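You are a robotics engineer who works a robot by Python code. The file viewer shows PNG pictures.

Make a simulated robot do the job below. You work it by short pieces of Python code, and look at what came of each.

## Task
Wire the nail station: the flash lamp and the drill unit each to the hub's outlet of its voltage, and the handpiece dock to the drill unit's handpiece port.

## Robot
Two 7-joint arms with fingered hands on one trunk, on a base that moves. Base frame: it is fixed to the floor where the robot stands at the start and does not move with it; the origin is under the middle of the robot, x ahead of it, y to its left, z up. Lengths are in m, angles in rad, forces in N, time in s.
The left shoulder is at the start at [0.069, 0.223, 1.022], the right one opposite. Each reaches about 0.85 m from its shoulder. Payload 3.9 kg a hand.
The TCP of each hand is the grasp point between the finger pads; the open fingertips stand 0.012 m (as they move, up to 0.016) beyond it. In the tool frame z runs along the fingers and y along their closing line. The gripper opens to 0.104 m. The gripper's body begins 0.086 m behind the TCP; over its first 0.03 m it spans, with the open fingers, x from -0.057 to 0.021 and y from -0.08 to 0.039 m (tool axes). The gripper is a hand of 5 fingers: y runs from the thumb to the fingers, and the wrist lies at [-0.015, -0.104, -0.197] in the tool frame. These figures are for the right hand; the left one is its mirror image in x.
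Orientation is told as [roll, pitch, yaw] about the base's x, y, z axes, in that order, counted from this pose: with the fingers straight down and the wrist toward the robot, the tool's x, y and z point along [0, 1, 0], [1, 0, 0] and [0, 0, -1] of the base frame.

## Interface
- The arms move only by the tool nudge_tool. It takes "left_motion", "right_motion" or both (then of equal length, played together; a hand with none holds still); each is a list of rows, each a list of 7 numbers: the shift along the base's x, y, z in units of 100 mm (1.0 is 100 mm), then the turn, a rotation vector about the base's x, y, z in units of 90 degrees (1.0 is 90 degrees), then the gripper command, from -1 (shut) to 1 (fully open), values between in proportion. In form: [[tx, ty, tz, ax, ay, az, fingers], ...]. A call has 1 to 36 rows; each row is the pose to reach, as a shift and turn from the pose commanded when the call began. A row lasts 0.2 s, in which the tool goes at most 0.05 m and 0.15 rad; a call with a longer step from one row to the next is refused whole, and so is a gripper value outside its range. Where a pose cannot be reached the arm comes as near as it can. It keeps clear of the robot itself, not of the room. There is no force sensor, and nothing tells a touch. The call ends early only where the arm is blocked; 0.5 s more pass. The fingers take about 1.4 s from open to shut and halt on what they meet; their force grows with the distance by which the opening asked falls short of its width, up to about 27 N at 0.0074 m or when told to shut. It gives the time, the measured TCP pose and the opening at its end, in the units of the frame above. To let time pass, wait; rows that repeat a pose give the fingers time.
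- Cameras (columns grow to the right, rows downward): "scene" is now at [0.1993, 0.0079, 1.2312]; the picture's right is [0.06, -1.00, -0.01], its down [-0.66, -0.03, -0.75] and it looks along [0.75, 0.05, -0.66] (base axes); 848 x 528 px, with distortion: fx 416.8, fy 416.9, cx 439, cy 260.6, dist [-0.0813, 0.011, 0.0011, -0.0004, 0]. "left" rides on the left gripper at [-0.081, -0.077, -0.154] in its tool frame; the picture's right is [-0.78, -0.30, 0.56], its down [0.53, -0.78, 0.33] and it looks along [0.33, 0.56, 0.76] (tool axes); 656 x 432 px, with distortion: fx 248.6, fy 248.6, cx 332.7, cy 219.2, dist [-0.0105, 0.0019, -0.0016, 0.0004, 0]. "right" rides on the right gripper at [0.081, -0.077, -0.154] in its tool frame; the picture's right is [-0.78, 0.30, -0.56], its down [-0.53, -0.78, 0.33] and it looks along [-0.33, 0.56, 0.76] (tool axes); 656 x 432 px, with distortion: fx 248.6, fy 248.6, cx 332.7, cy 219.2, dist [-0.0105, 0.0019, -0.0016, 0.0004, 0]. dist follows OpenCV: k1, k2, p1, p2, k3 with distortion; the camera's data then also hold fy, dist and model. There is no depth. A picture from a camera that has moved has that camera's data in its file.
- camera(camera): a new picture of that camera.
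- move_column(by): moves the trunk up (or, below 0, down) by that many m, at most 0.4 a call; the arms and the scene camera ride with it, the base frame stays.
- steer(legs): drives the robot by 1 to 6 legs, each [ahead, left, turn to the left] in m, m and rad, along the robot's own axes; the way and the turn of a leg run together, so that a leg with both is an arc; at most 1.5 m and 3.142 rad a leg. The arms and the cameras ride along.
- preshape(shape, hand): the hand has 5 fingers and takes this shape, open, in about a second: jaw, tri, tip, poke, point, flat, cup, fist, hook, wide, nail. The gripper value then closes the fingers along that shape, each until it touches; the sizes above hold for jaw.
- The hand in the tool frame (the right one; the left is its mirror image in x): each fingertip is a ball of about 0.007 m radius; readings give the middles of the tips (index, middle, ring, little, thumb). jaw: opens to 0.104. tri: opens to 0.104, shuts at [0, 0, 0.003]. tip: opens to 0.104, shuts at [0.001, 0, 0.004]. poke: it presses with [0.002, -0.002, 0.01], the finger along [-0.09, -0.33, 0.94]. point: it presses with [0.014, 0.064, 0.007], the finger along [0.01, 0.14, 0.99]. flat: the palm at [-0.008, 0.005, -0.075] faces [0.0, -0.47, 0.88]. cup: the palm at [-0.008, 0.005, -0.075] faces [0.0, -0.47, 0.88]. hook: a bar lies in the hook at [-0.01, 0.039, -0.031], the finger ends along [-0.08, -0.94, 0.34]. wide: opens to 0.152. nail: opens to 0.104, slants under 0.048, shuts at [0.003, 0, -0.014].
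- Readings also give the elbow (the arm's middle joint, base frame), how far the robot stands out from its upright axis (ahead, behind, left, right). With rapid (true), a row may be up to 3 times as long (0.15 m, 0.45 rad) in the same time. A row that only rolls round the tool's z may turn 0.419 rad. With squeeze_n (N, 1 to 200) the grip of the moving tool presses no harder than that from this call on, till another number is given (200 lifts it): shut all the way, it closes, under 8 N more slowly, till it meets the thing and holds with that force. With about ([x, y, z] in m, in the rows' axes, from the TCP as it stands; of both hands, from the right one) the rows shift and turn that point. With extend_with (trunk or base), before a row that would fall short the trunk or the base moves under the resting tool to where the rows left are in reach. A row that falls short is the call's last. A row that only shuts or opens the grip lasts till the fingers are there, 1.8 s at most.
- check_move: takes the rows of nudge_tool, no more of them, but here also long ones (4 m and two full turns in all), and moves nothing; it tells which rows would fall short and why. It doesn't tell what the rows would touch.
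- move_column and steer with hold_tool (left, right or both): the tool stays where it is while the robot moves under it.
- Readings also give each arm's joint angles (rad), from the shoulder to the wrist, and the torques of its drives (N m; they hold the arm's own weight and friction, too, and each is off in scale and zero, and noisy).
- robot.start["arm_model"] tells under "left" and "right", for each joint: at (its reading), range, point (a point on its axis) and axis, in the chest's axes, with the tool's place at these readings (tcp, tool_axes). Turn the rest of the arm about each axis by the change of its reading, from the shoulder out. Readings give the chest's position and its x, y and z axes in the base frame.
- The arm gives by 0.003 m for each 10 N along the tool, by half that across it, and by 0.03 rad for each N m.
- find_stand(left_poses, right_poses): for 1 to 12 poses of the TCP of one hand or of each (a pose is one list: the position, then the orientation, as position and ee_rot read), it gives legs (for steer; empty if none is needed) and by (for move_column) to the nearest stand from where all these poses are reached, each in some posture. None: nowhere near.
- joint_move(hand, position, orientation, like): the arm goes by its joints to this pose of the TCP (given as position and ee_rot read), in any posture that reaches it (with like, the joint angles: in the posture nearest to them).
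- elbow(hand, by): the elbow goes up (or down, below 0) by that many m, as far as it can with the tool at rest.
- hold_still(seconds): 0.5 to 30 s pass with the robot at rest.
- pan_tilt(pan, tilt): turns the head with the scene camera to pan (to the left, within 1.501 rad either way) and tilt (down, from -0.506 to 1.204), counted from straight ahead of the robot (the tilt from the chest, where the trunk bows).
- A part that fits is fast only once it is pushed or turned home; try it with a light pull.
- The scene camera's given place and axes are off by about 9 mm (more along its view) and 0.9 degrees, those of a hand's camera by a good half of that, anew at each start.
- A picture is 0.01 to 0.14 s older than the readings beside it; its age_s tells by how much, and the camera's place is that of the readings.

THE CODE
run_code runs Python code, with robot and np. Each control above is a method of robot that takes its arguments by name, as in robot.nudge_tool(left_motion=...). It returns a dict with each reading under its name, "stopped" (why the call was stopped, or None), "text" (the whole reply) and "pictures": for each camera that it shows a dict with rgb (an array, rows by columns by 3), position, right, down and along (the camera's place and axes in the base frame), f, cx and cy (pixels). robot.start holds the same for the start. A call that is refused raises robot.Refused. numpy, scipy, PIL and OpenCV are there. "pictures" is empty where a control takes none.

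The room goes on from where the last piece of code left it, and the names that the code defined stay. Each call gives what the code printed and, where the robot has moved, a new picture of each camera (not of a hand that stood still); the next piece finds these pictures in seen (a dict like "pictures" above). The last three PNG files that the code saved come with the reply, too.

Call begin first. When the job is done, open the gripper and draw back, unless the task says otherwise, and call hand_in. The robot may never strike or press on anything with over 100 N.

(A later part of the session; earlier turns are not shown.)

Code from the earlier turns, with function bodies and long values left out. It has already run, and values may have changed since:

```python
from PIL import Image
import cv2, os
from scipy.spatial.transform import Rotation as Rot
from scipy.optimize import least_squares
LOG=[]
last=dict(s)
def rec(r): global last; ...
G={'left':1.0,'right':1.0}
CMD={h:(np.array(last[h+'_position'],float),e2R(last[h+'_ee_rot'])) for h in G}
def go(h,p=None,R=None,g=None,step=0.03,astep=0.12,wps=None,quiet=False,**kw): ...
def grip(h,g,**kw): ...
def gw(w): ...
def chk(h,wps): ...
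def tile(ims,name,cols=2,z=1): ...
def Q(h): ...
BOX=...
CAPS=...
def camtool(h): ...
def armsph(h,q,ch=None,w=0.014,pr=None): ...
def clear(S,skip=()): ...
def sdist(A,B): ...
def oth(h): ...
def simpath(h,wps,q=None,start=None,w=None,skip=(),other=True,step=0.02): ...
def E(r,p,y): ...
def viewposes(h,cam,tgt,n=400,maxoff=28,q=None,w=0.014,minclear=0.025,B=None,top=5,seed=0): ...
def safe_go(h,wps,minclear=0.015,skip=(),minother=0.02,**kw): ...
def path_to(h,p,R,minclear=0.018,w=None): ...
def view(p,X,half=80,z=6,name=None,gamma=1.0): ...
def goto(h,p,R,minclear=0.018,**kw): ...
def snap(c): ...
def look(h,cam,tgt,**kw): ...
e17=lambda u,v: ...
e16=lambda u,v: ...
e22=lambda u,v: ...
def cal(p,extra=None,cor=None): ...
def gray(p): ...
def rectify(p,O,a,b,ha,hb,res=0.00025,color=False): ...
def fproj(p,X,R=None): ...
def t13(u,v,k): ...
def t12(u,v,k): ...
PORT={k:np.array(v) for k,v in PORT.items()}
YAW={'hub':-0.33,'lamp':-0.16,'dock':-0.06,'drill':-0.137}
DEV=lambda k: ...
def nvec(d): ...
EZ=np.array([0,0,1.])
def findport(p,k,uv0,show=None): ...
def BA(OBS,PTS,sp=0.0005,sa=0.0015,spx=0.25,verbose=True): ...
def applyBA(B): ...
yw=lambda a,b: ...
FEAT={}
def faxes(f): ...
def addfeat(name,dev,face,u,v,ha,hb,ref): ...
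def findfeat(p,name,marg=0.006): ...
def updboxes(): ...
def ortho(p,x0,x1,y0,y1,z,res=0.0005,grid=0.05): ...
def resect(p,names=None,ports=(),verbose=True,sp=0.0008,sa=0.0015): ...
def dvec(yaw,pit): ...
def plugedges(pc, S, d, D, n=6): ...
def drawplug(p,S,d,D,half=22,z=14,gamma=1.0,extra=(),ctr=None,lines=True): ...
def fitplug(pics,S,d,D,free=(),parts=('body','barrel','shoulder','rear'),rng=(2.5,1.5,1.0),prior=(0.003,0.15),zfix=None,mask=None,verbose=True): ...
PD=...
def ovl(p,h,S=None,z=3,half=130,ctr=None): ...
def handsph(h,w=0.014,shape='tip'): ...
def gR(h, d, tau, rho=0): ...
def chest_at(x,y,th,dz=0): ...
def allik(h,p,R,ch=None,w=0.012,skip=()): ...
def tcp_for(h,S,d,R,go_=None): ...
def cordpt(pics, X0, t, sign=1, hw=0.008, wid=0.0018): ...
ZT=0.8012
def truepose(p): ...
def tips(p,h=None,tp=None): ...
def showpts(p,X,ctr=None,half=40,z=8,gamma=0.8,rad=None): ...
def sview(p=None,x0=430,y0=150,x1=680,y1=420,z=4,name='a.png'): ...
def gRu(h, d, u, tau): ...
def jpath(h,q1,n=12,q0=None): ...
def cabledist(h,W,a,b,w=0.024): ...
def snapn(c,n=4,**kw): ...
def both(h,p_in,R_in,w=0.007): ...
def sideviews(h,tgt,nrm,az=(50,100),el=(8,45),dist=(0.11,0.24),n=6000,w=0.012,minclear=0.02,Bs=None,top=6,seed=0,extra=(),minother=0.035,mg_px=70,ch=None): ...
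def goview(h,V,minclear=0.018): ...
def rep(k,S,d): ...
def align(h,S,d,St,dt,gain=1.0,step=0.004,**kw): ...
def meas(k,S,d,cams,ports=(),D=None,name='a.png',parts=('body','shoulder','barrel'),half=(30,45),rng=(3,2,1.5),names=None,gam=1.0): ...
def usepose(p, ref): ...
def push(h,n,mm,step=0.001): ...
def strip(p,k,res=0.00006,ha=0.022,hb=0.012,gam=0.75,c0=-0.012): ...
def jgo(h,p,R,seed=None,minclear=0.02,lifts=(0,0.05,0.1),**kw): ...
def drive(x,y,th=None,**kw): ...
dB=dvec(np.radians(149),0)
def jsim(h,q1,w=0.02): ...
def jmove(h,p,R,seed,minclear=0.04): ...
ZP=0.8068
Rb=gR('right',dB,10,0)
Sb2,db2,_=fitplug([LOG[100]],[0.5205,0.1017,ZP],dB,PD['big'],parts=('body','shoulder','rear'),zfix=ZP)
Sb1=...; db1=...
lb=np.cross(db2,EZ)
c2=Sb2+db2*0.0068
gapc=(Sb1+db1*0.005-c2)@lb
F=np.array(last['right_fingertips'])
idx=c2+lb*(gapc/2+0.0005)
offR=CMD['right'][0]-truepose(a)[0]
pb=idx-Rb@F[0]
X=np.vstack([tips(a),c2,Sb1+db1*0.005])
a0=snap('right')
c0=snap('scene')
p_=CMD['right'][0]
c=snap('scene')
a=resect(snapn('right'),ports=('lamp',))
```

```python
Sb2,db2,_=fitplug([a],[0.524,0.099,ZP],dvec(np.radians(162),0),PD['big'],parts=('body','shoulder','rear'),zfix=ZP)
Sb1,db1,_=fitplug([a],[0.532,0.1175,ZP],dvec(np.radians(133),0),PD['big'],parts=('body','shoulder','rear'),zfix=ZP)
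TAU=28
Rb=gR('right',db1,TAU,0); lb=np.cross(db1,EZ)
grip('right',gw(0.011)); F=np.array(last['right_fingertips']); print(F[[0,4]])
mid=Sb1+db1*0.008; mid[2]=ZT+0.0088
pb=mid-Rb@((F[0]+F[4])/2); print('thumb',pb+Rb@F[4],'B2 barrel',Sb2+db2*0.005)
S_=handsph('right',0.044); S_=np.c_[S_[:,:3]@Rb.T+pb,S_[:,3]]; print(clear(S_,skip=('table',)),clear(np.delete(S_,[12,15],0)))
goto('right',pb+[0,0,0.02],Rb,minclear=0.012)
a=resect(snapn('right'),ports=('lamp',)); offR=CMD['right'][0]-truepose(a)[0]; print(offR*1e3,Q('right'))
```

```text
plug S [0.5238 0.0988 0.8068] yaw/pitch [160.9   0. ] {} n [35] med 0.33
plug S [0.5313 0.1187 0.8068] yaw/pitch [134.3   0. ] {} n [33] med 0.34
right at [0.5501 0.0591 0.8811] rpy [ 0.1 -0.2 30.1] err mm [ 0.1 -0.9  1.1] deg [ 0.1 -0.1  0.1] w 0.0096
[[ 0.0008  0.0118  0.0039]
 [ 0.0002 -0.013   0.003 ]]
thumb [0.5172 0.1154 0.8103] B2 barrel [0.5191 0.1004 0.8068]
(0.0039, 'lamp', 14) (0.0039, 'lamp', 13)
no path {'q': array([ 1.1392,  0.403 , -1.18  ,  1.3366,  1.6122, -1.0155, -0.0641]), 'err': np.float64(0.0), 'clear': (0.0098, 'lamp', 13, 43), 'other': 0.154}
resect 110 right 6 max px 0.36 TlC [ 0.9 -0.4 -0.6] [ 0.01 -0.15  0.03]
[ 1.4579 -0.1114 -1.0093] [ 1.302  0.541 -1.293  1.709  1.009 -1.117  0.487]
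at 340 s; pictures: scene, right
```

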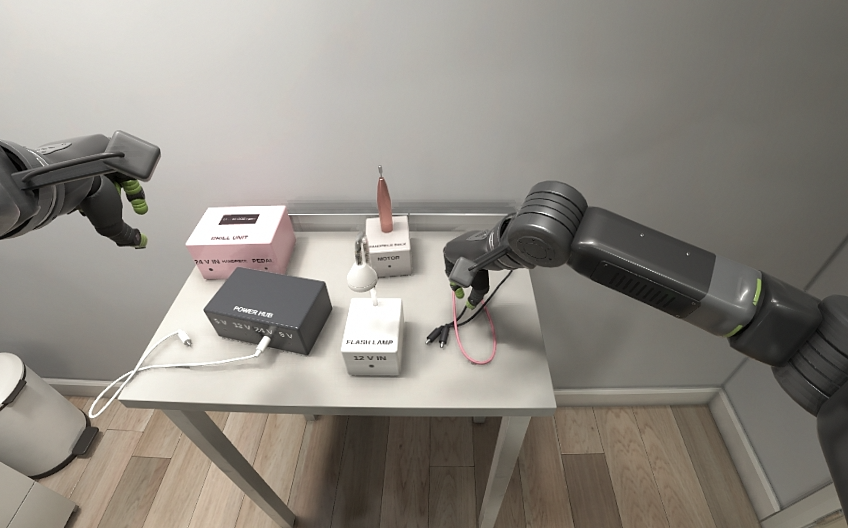

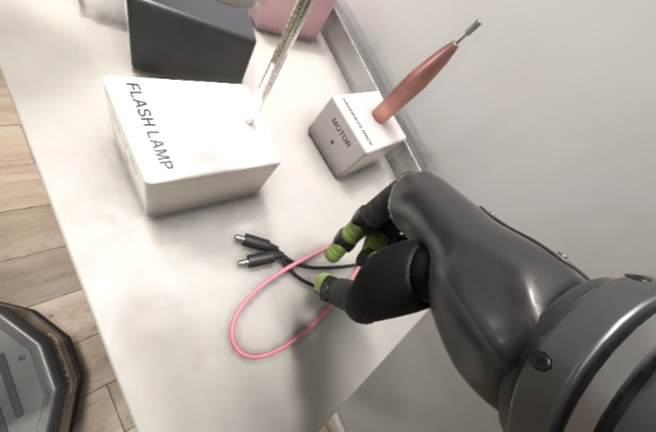

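```python
Rp=E(0,0,5); F=np.array(last['right_fingertips'])
idx=np.array([0.5205,0.1125,ZT+0.0082]); pp_=idx-Rp@F[0]
print('thumb',pp_+Rp@F[4])
W=[(pp_+offR+[0,0,0.03],Rp),(pp_+offR+[0,0,0.012],Rp)]
print(simpath('right',W,skip=('table',)))
go('right',wps=W,step=0.012)
a=resect(snapn('right'),ports=('lamp',)); offR=CMD['right'][0]-truepose(a)[0]; print(offR*1e3)
go('right',pp_+offR,step=0.004)
go('right',pp_+offR+[0.001,-0.017,0],step=0.002)
go('right',pp_+offR+[0.0,-0.013,0.015],step=0.005)
goto('right',[0.55,0.06,0.88],E(0,0,30),minclear=0.01)
a=resect(snapn('right'),ports=('lamp',))
Image.fromarray(ortho(a,0.46,0.62,0.02,0.18,ZP,0.00017,0.02)).save('a.png')
```

```text
thumb [0.4958 0.1097 0.8103]
{'q': array([ 1.1964,  0.3713, -1.4091,  1.8078,  0.5752, -1.3948,  1.1798]), 'err': np.float64(0.0), 'clear': (0.0295, 'lamp', 13, 4), 'other': 0.194}
right at [0.51   0.1091 0.8249] rpy [-0.1  0.1  5. ] err mm [-0.3 -1.5  0.6] deg [-0.1  0.   0. ] w 0.011
resect 111 right 8 max px 0.61 TlC [ 0.5 -1.   0.2] [-0.1   0.05  0.03]
[ 0.2908  0.3437 -0.9409]
right at [0.5097 0.1118 0.8122] rpy [-0.2  0.1  5. ] err mm [ 0.6  0.8 -0.2] deg [-0.2  0.   0. ] w 0.011
right at [0.5103 0.0953 0.8126] rpy [-0.2  0.1  5.3] err mm [0.2 1.3 0.2] deg [-0.2  0.1  0.3] w 0.0106
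right at [0.5091 0.0979 0.8268] rpy [-0.1  0.2  5.2] err mm [-0.  -0.1 -0.6] deg [-0.1  0.2  0.2] w 0.0106
right at [0.5505 0.0596 0.8801] rpy [ 0.1 -0.2 30. ] err mm [ 0.5 -0.4  0.1] deg [ 0.2 -0.2  0. ] w 0.0106
resect 112 right 6 max px 0.33 TlC [ 0.6 -0.2  0.3] [-0.03 -0.22  0.03]
at 348 s; pictures: scene, a.png
```

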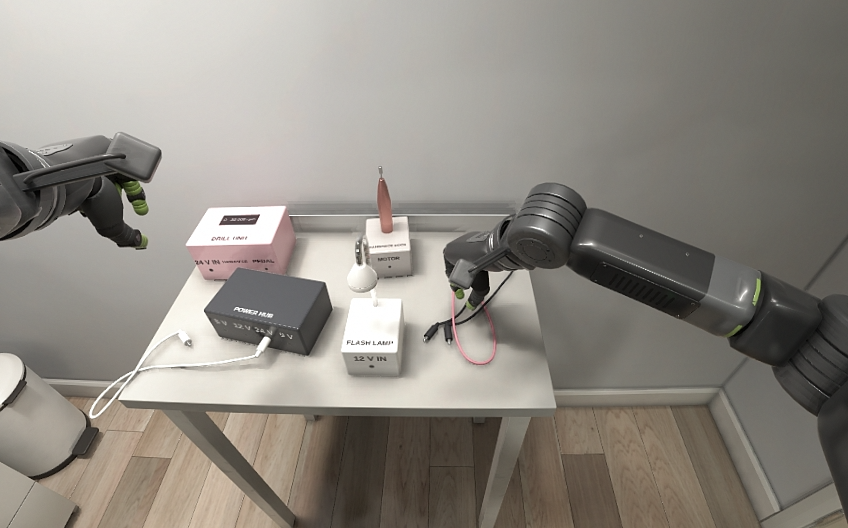

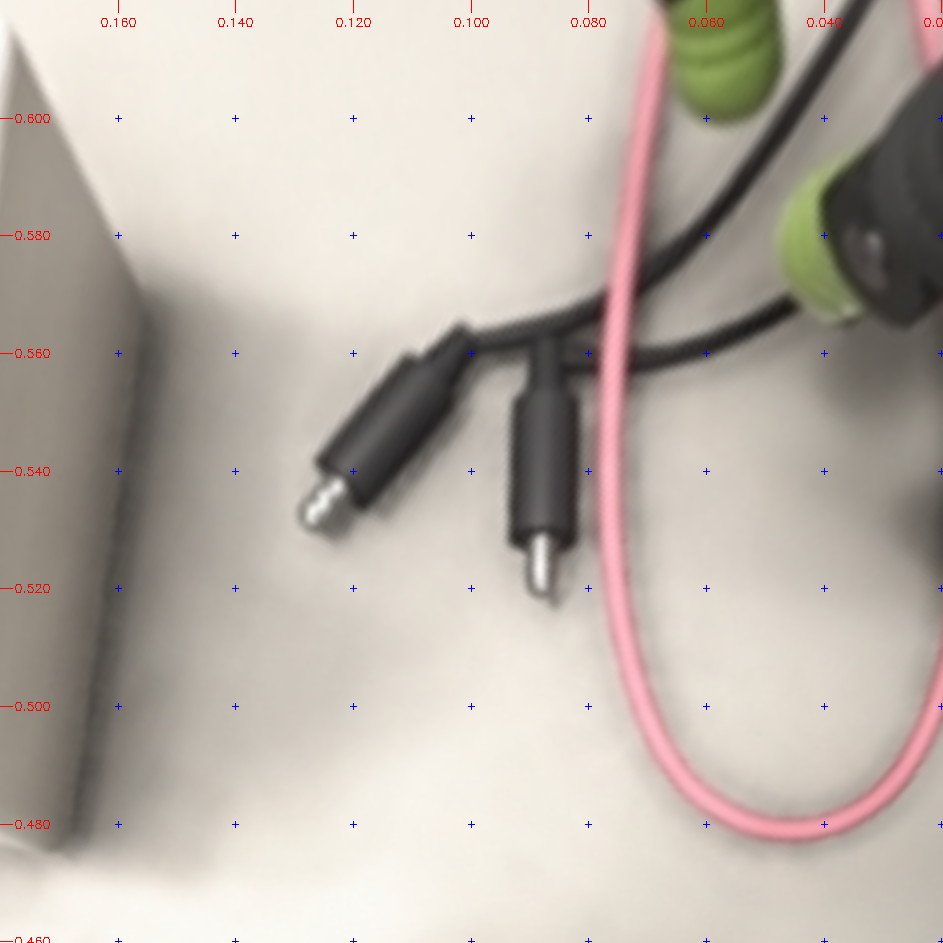

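```python
def pickpose(h,S,d,tau,go_=0.0135,rho=0,zc=0.0080):
    R=gR(h,d,tau,rho); F=np.array(last[h+'_fingertips']); m=np.array([0,(F[0,1]+F[4,1])/2,0.0038])
    c=S-d*go_; c[2]=ZT+zc; return c-R@m,R
def servo(h,p,R,ports=(),step=0.005):
    global OFF
    go(h,p+OFF[h],R,step=step,quiet=True); a=resect(snapn(h),ports=ports); x,Rt=truepose(a); e=x-p; OFF[h]=OFF[h]-e; print('err mm',(e*1e3).round(1),'deg',np.degrees(Rot.from_matrix(Rt@R.T).as_rotvec()).round(1)); return a
OFF={'left':np.zeros(3),'right':offR.copy()}
Sb1,db1,_=fitplug([a],[0.538,0.1215,ZP],dvec(np.radians(137),0),PD['big'],parts=('body','shoulder','rear'),zfix=ZP)
grip('right',gw(0.0175))
pb,Rb=pickpose('right',Sb1,db1,28,rho=3)
W=[(pb+[0,-0.005,0.04],Rb),(pb+[0,0,0.015],Rb)]
print(simpath('right',W+[(pb,Rb)],skip=('table',)),chk('right',W)[:40])
S_=handsph('right',0.0175); S_=np.c_[S_[:,:3]@Rb.T+pb,S_[:,3]]; print(clear(np.delete(S_,[12,15,14],0)))
go('right',wps=W,step=0.012)
a=servo('right',pb+[0,0,0.012],Rb,ports=('lamp',)); c=resect(snapn('scene'))
X=np.vstack([tips(a),Sb1-db1*0.0135,Sb1]); print(X); tile([showpts(p,X,rad=[.007,.007,0,0],half=30,z=10) for p in (a,c)],'a.png')
```

```text
plug S [0.5377 0.1223 0.8068] yaw/pitch [139.1   0. ] {} n [35] med 0.32
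right at [0.5503 0.0596 0.8799] rpy [ 0.1 -0.1 30. ] err mm [ 0.3 -0.4 -0.1] deg [ 0.1 -0.1  0. ] w 0.0175
{'q': array([ 1.1573,  0.2884, -1.1492,  1.0752,  1.6655, -1.1392, -0.2785]), 'err': np.float64(0.0), 'clear': (0.0151, 'lamp', 13, 6), 'other': 0.246} every row is in reach
right fingertips a
(0.0151, 'lamp', 12)
right at [0.5495 0.1128 0.8271] rpy [28.1  3.1 49.2] err mm [ 0.1  0.3 -0.4] deg [-0.   0.1  0.1] w 0.0175
resect 113 right 8 max px 0.6 TlC [ 0.1 -0.1 -0.8] [-0.02 -0.11  0.05]
err mm [-0.3  1.1 -1.5] deg [ 0.1  0.3 -0. ]
resect 114 scene 20 max px 0.16 Tdhp [-0.4  0.  -0.2] [ 0.01 -0.01  0.01]
[[0.5573 0.1274 0.8182]
 [0.537  0.1024 0.8211]
 [0.5479 0.1134 0.8067]
 [0.5377 0.1223 0.8068]]
at 351 s; pictures: scene, right, a.png
```

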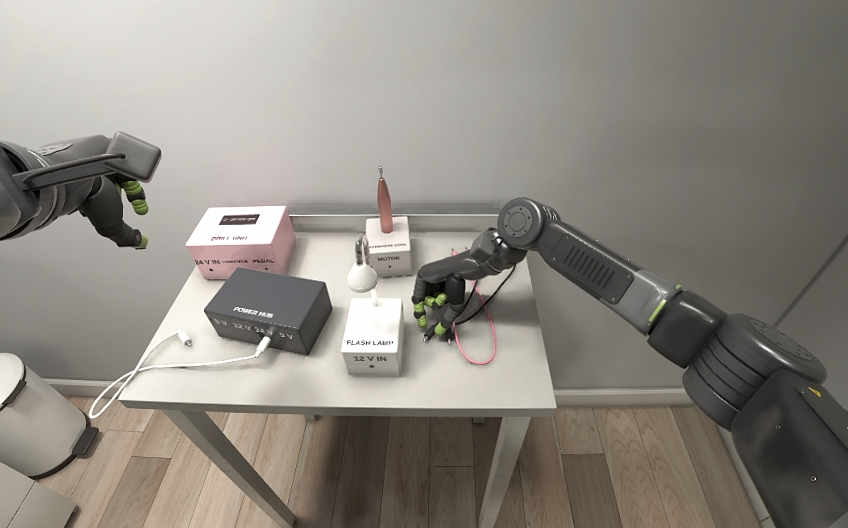

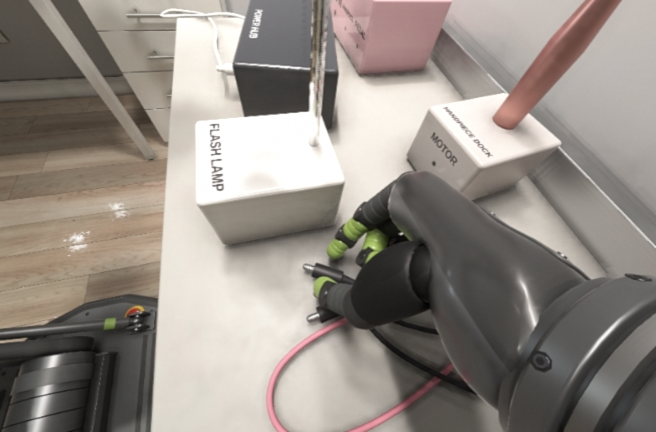

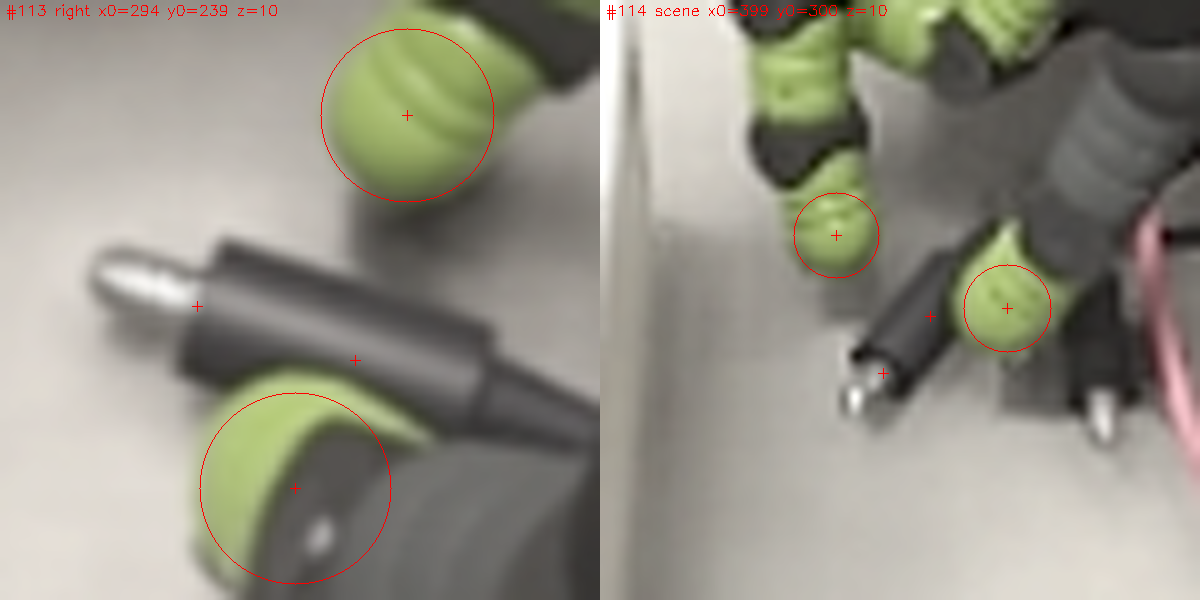

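```python
pb,Rb=pickpose('right',Sb1+[0.0003,0.0004,0],db1,28,rho=0,zc=0.0078)
a=servo('right',pb,Rb,ports=('lamp',),step=0.004); print(tips(a))
grip('right',-1,squeeze_n=10); rec(robot.hold_still(seconds=1)); print(np.array(last['right_fingertips'])[[0,4]],last['right_grip_width'])
a0=snapn('right'); c0=snapn('scene')
go('right',CMD['right'][0]+db1*0.004+[0,0,0.008],step=0.002); print(np.array(last['right_fingertips'])[[0,4]])
a=snapn('right'); c=snapn('scene')
tile([showpts(p,tips(a_),half=32,z=10) for p,a_ in ((a0,a0),(c0,a0),(a,a),(c,a))],'a.png')
```

```text
resect 115 right 9 max px 0.7 TlC [-0.4 -1.  -0.1] [ 0.06 -0.01  0.11]
err mm [-0.1 -0.5  0.3] deg [-0.   0.2 -0. ]
[[0.5578 0.1262 0.8087]
 [0.5375 0.1011 0.81  ]]
right at [0.5496 0.1108 0.8118] rpy [28.   0.1 49. ] err mm [-0.6 -1.2 -1.1] deg [-0.   0.  -0.1] w 0.0065
[[-0.0001  0.0087  0.004 ]
 [ 0.0013 -0.0118  0.0015]] 0.0073
right at [0.547  0.1152 0.8199] rpy [28.   0.2 49. ] err mm [-0.2  0.6 -1. ] deg [-0.1  0.1 -0.1] w 0.0076
[[-0.0001  0.0087  0.004 ]
 [ 0.0013 -0.0118  0.0015]]
at 357 s; pictures: scene, right, a.png
```

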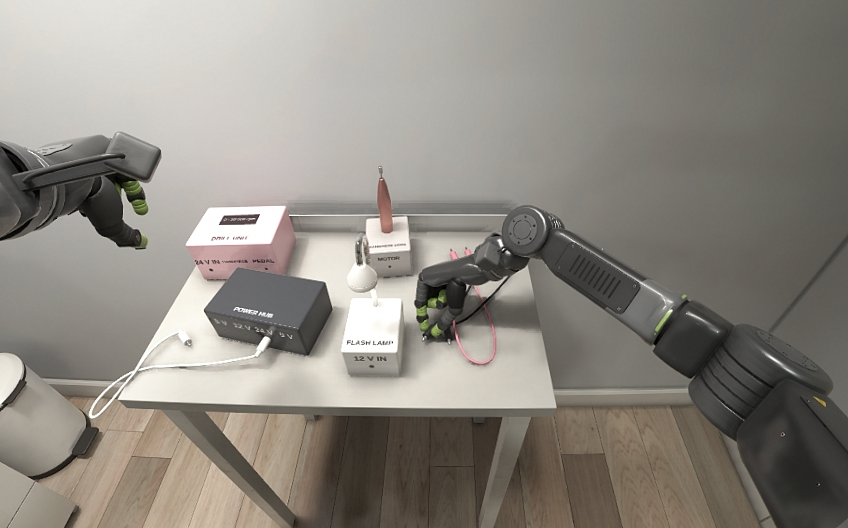

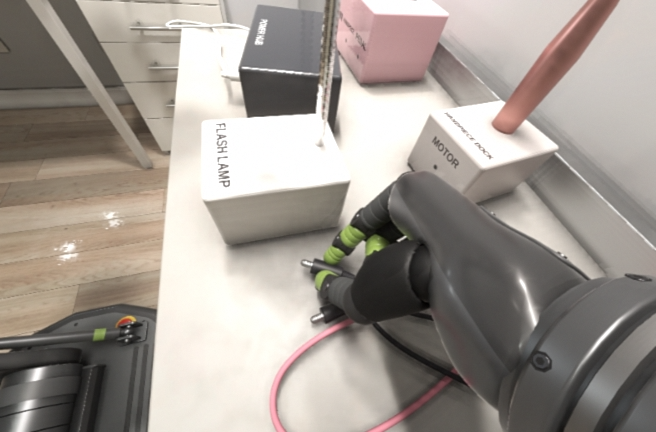

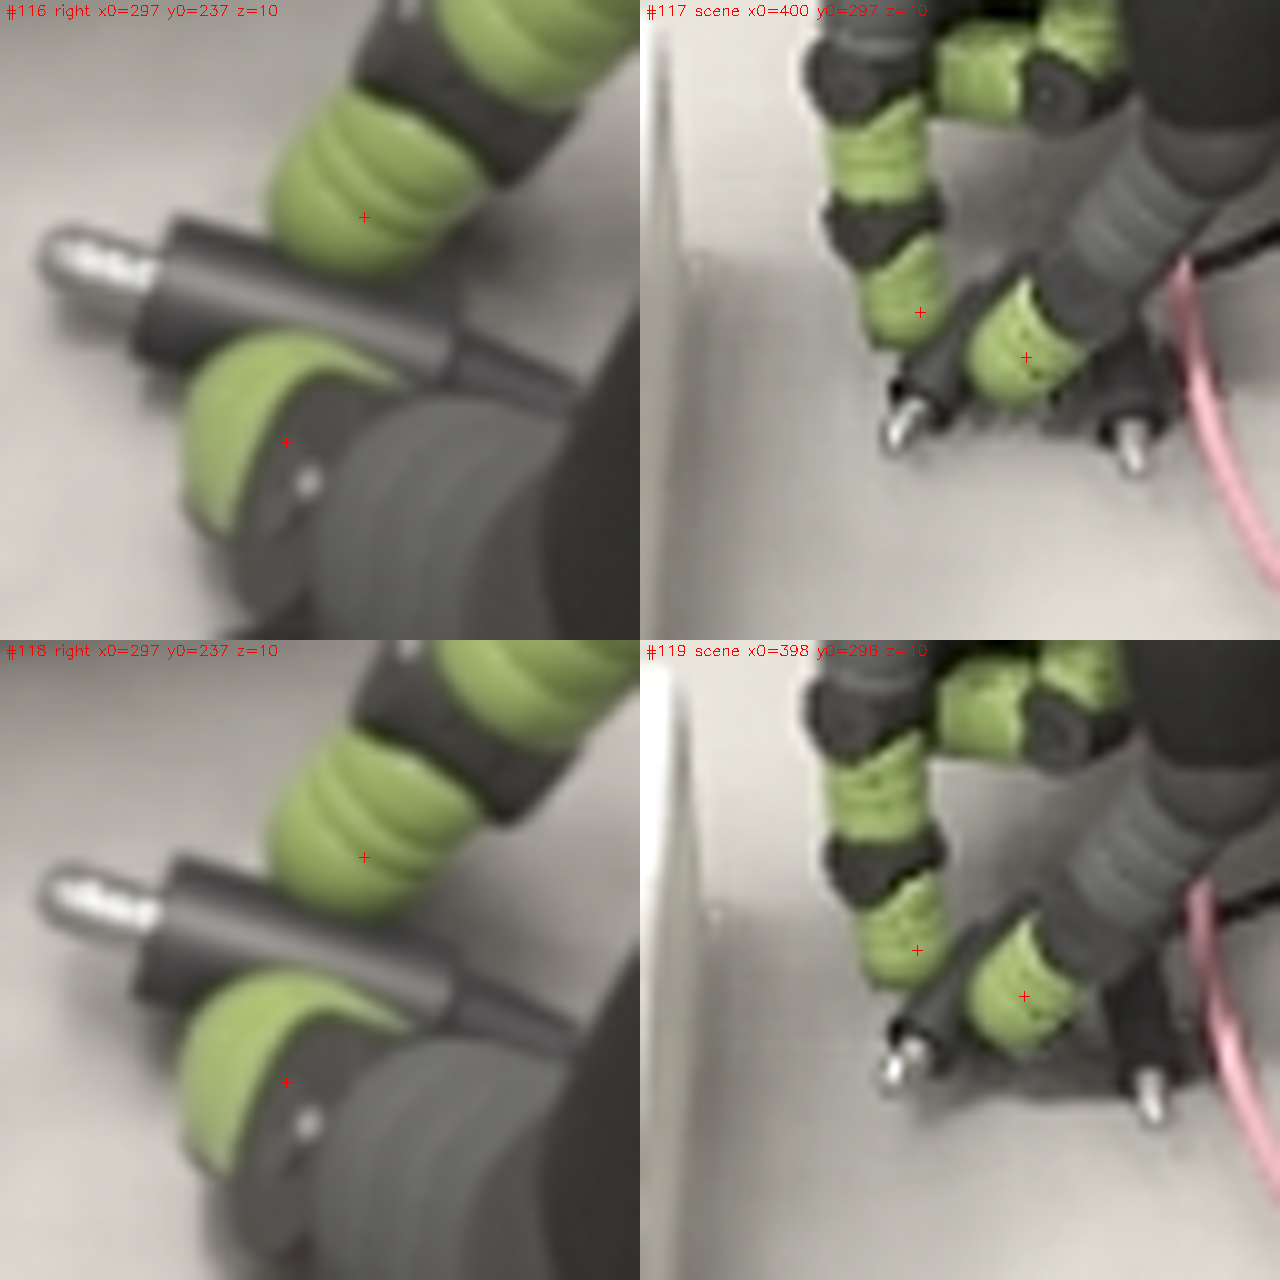

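```python
Rb1=gR('right',dvec(np.radians(120),0),28,-15)
Rb2=gR('right',dvec(np.radians(110),np.radians(25)),28,-30)
W=[(np.array([0.50,0.122,0.835]),Rb),(np.array([0.44,0.13,0.88]),Rb1),(np.array([0.42,0.13,0.98]),Rb2)]
print(simpath('right',W,skip=('table',)),chk('right',W)[:40])
go('right',wps=W,step=0.008,astep=0.04); print(Q('right'),last['right_grip_width'])
sview(x0=330,x1=610,y0=200,y1=440,z=4);
```

```text
{'q': array([ 0.5551,  0.7392, -0.7716,  2.2826,  0.7104, -0.5094,  1.0611]), 'err': np.float64(0.0), 'clear': (0.015, 'lamp', 13, 2), 'other': 0.261} every row is in reach
right fingertips a
right at [0.4187 0.1293 0.9811] rpy [ 56.3 -26.9   6.1] err mm [-1.3 -0.7  1.1] deg [ 0.   0.1 -0.1] w 0.0
[ 0.548  0.749 -0.77   2.288  0.707 -0.504  1.066] 0.0
at 363 s; pictures: scene, right, a.png
```

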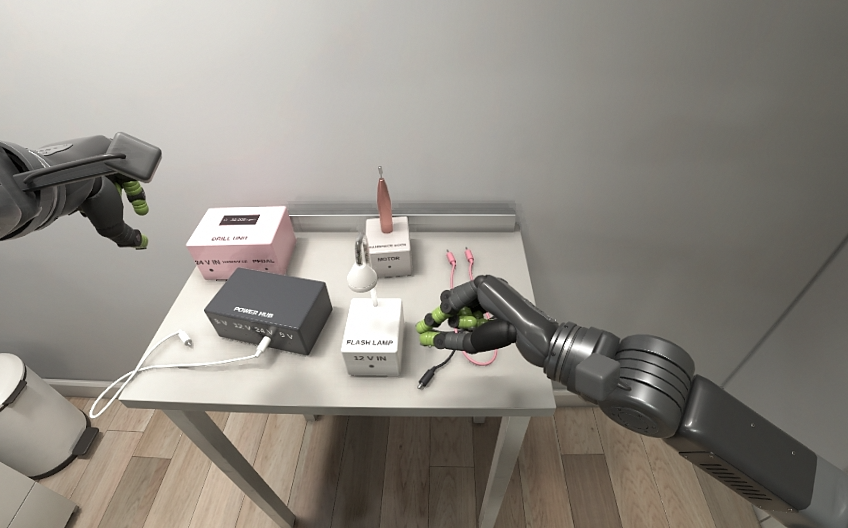

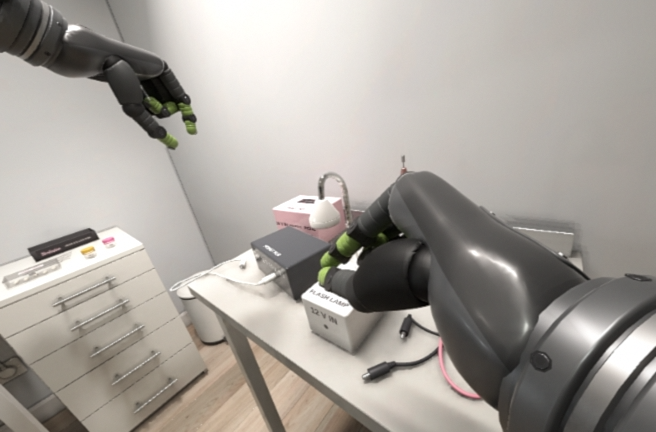

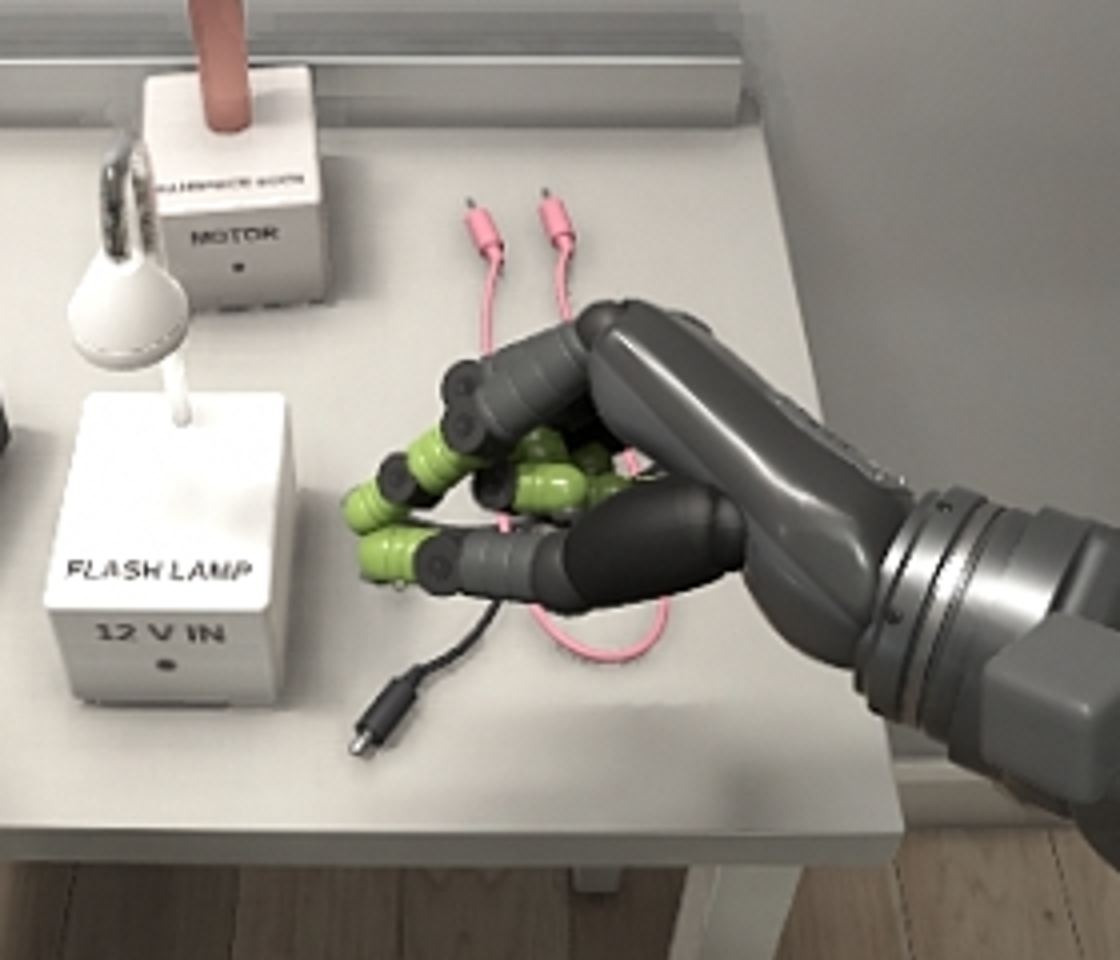

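```python
rec(robot.preshape(shape='nail',hand='right')); G['right']=1
grip('right',gw(0.022),squeeze_n=5); print(last['right_fingertips'])
b=snapn('left'); c=snapn('scene')
goto('right',[0.49,0.075,0.88],E(0,0,40))
a=resect(snapn('right'),ports=('lamp',))
tile([ortho(a,0.42,0.62,0.0,0.20,ZP,0.00025,0.02),cv2.resize(c['rgb'][260:380,390:510],None,fx=6.6,fy=6.6,interpolation=cv2.INTER_CUBIC)],'a.png')
```

```text
right at [0.419  0.1295 0.9808] rpy [ 56.3 -26.9   6.1] err mm [-1.  -0.5  0.8] deg [ 0.   0.  -0.1] w 0.023
[[0.0021, 0.0179, -0.0139], [-0.0077, -0.0033, -0.0466], [-0.0258, -0.0076, -0.0563], [-0.0362, -0.0085, -0.0619], [0.002, -0.0191, -0.0168]]
right at [0.4886 0.0729 0.8808] rpy [ 0.1  0.2 39.9] err mm [-1.4 -2.1  0.8] deg [-0.   0.2 -0.1] w 0.0233
resect 123 right 9 max px 0.58 TlC [ 1.6 -0.3 -0.8] [-0.03  0.05  0.05]
at 371 s; pictures: scene, right, a.png
```

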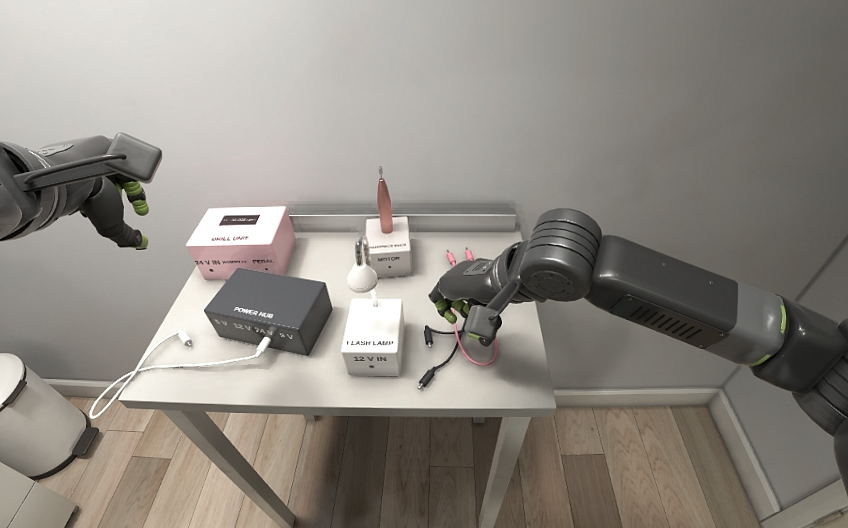

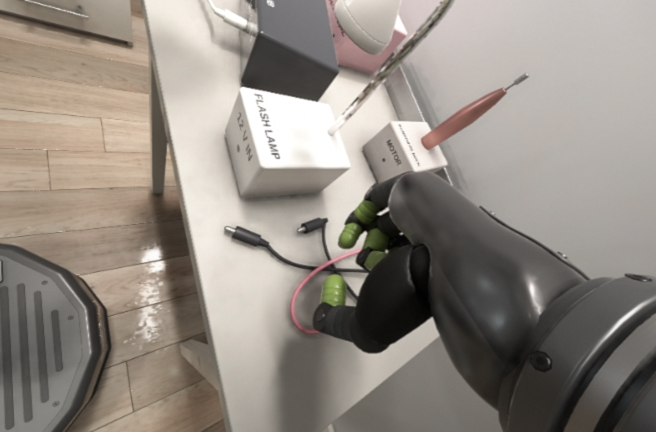

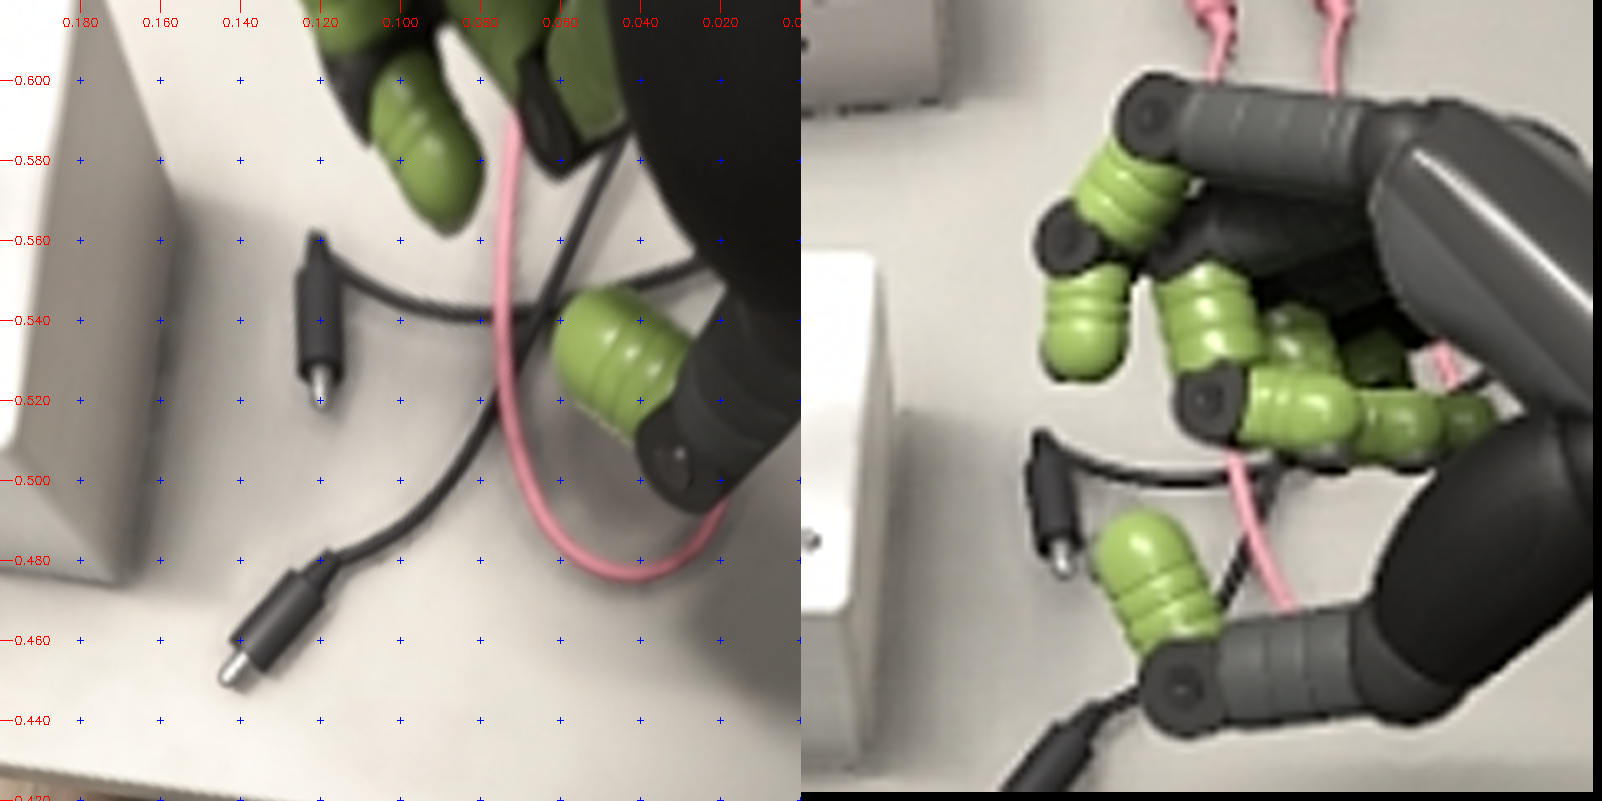

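```python
Sb,db,_=fitplug([a],[0.456,0.138,ZP],dvec(np.radians(137),0),PD['big'],parts=('body','shoulder','rear'),zfix=ZP)
def nailpose(h,S,d,tau,zc,go_=0.0135):
    R=gR(h,d,tau,0); F=np.array(last[h+'_fingertips']); m=(F[0]+F[4])/2
    c=S-d*go_; c[2]=ZT+zc; return c-R@m,R
pb,Rb=nailpose('right',Sb,db,10,0.0085); print(pb)
W=[(pb+[0,0,0.04],Rb)]
print(simpath('right',W+[(pb,Rb)],skip=('table',),w=0.045))
go('right',wps=W,step=0.015)
a=servo('right',pb+[0,0,0.008],Rb,ports=('lamp',)); c=resect(snapn('scene'))
X=np.vstack([tips(a),Sb-db*0.0135,Sb]); print(X); tile([showpts(p,X,rad=[.007,.008,0,0],half=45,z=8) for p in (a,c)],'a.png')
```

```text
plug S [0.4559 0.1386 0.8068] yaw/pitch [138.6   0. ] {} n [34] med 0.3
[0.466  0.1296 0.7943]
{'q': array([ 1.0762,  0.4949, -1.3097,  1.7176,  1.1386, -0.9498,  0.195 ]), 'err': np.float64(0.0), 'clear': (-0.0025, 'lamp', 13, 4), 'other': 0.243}
right at [0.4682 0.1255 0.8353] rpy [ 9.9 -0.2 48.4] err mm [ 2.2 -4.1  1. ] deg [ 0.1 -0.2 -0.2] w 0.0228
resect 124 right 4 max px 1.25 TlD [6.  5.7 2.9] [ 0.08 -0.42 -1.59]
err mm [ 4.  -6.5 -0. ] deg [-0.2 -0.3  1.3]
resect 125 scene 20 max px 4.15 TlB [ 2.5 -1.7 -0.5] [-0.1  -0.19 -0.06]
[[0.4814 0.1369 0.8162]
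 [0.4584 0.108  0.8191]
 [0.4661 0.1297 0.8068]
 [0.4559 0.1386 0.8068]]
at 374 s; pictures: scene, right, a.png
```

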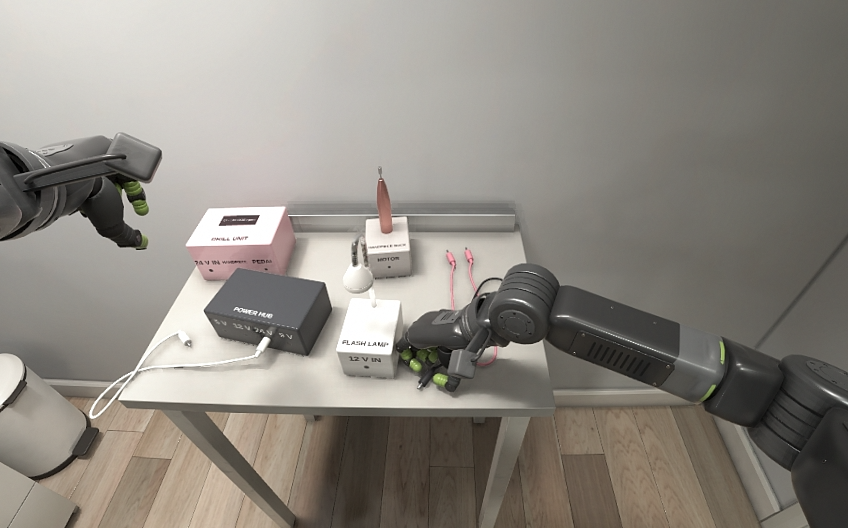

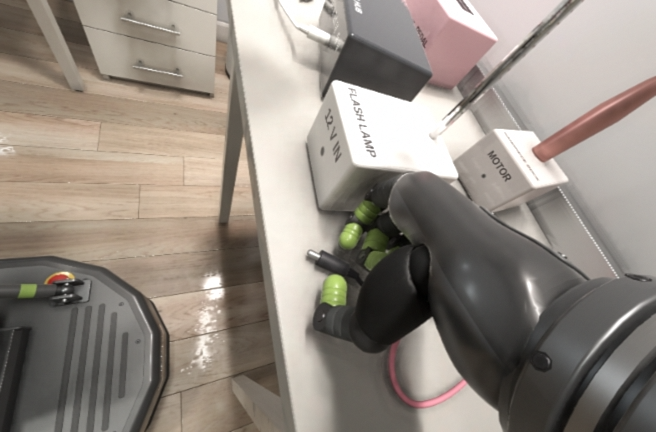

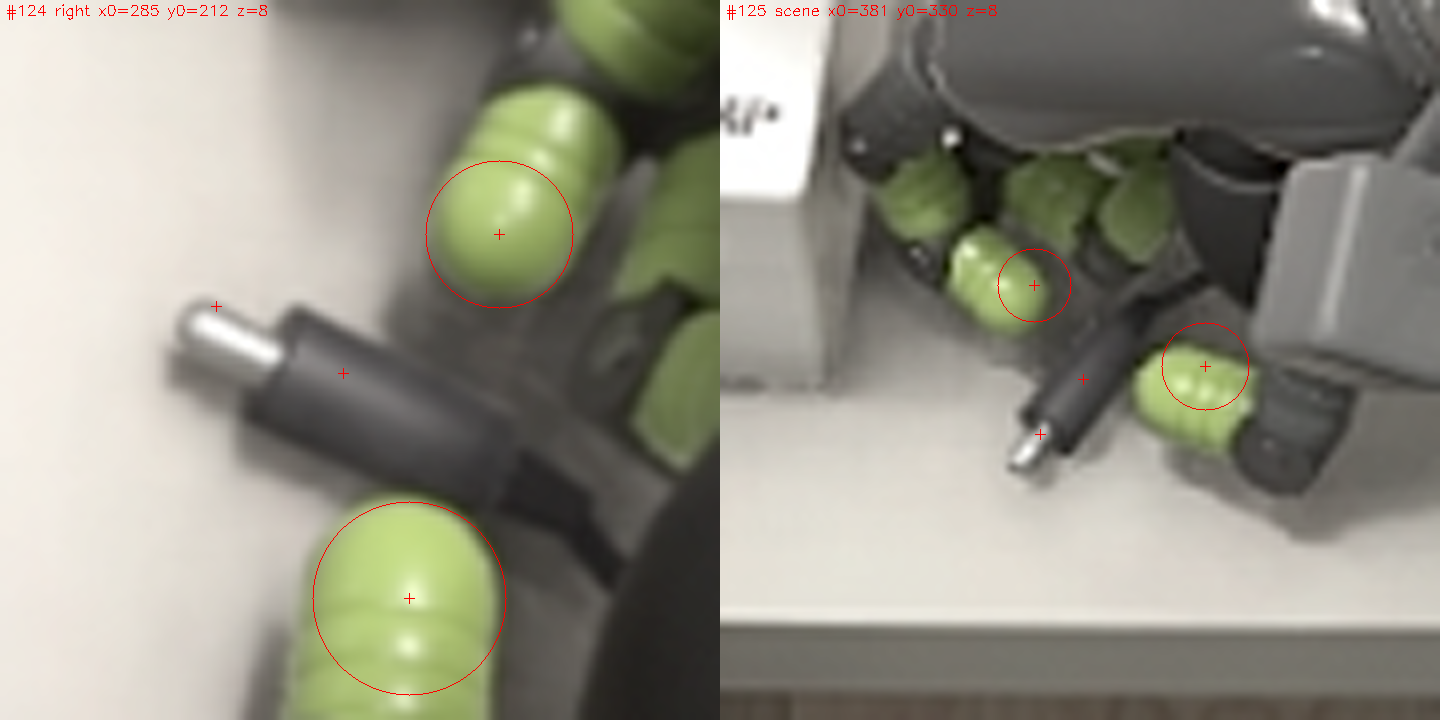

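```python
OFF['right']=OFF['right']+np.array([0.004,-0.0065,0.0])
go('right',CMD['right'][0]+[-0.001,-0.002,0],g=gw(0.018),step=0.001)
def featsof(*devs): return [k for k in FEAT if FEAT[k]['dev'] in devs]
def register(dev,pics,marg=0.012,apply=True):
    # planar move of one device from pictures already resected on other devices
    X=[];U=[];PC=[]
    for p in pics:
        for k in featsof(dev):
            o=findfeat(p,k,marg)
            if o: X.append(FEAT[k]['X']);U.append(o[0]);PC.append(cal(p))
    if len(X)<2: print('too few'); return
    c0=np.r_[BOX[dev][:2],0]
    T=lambda x,Y:(np.array(Y)-c0)@Rot.from_euler('z',x[2]).as_matrix().T+c0+[x[0],x[1],0]
    f=lambda x:np.concatenate([fproj(pc,T(x,Xk))[0]-u for pc,Xk,u in zip(PC,X,U)])
    r=least_squares(f,np.zeros(3),loss='soft_l1',f_scale=0.3,x_scale=[1e-3,1e-3,0.02]); x=r.x
    print(dev,'moved mm',(x[:2]*1e3).round(2),'deg',np.degrees(x[2]).round(2),'n',len(X),'max px',np.abs(r.fun).max().round(2))
    if apply:
        for k in featsof(dev): FEAT[k]['X']=T(x,FEAT[k]['X'])
        for k in PORT:
            if DEV(k)==dev: PORT[k]=T(x,PORT[k])
        for k in {'lamp':['stem','arc','shade'],'dock':['handpiece']}.get(dev,[])+['plug_'+k for k in PORT if DEV(k)==dev and 'plug_'+k in CAPS]:
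            CAPS[k]=(T(x,CAPS[k][0]),T(x,CAPS[k][1]),CAPS[k][2])
        YAW[dev]+=x[2]; updboxes()
    return x
BOX0={k:list(v) for k,v in BOX.items()}
NL=featsof('hub','drill','dock')
c=resect(snapn('scene'),names=NL); a=resect(snapn('right'),names=NL,ports=('dock',))
register('lamp',[c,a]); register('lamp',[c,a]); a=resect(a,ports=('lamp','dock'))
print(BOX['lamp'],(truepose(a)[0]-pb)*1e3,(CMD['right'][0]-truepose(a)[0])*1e3)
X=np.vstack([tips(a),Sb-db*0.0135,Sb]); print(X); tile([showpts(p,X,rad=[.007,.008,0,0],half=45,z=8) for p in (a,c)],'a.png')
```

```text
right at [0.4653 0.1282 0.802 ] rpy [10.   0.1 48.7] err mm [-0.4  0.8 -0.6] deg [-0.   0.1  0.1] w 0.0182
resect 126 scene 16 max px 0.2 Tdhp [-0.4  0.4 -0.1] [ 0.03 -0.    0.01]
resect 127 right 3 max px 0.04 TkA [0.1 0.6 0. ] [-0.03  0.01  0.03]
lamp moved mm [-1.    3.59] deg -3.49 n 8 max px 1.15
lamp moved mm [0.07 0.02] deg 0.03 n 8 max px 1.18
resect 127 right 8 max px 0.94 TlC [ 0.4  0.8 -0.4] [-0.01 -0.07  0.03]
[np.float64(0.5281349516286862), np.float64(0.2054592949106443), np.float64(-0.2004568900509893), 0.0495, 0.039, 0.867] [-1.4853 -0.8725  8.1408] [ 1.1927 -1.3549  0.1274]
[[0.4755 0.1418 0.8171]
 [0.4533 0.1172 0.8176]
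 [0.4661 0.1297 0.8068]
 [0.4559 0.1386 0.8068]]
at 376 s; pictures: scene, right, a.png
```

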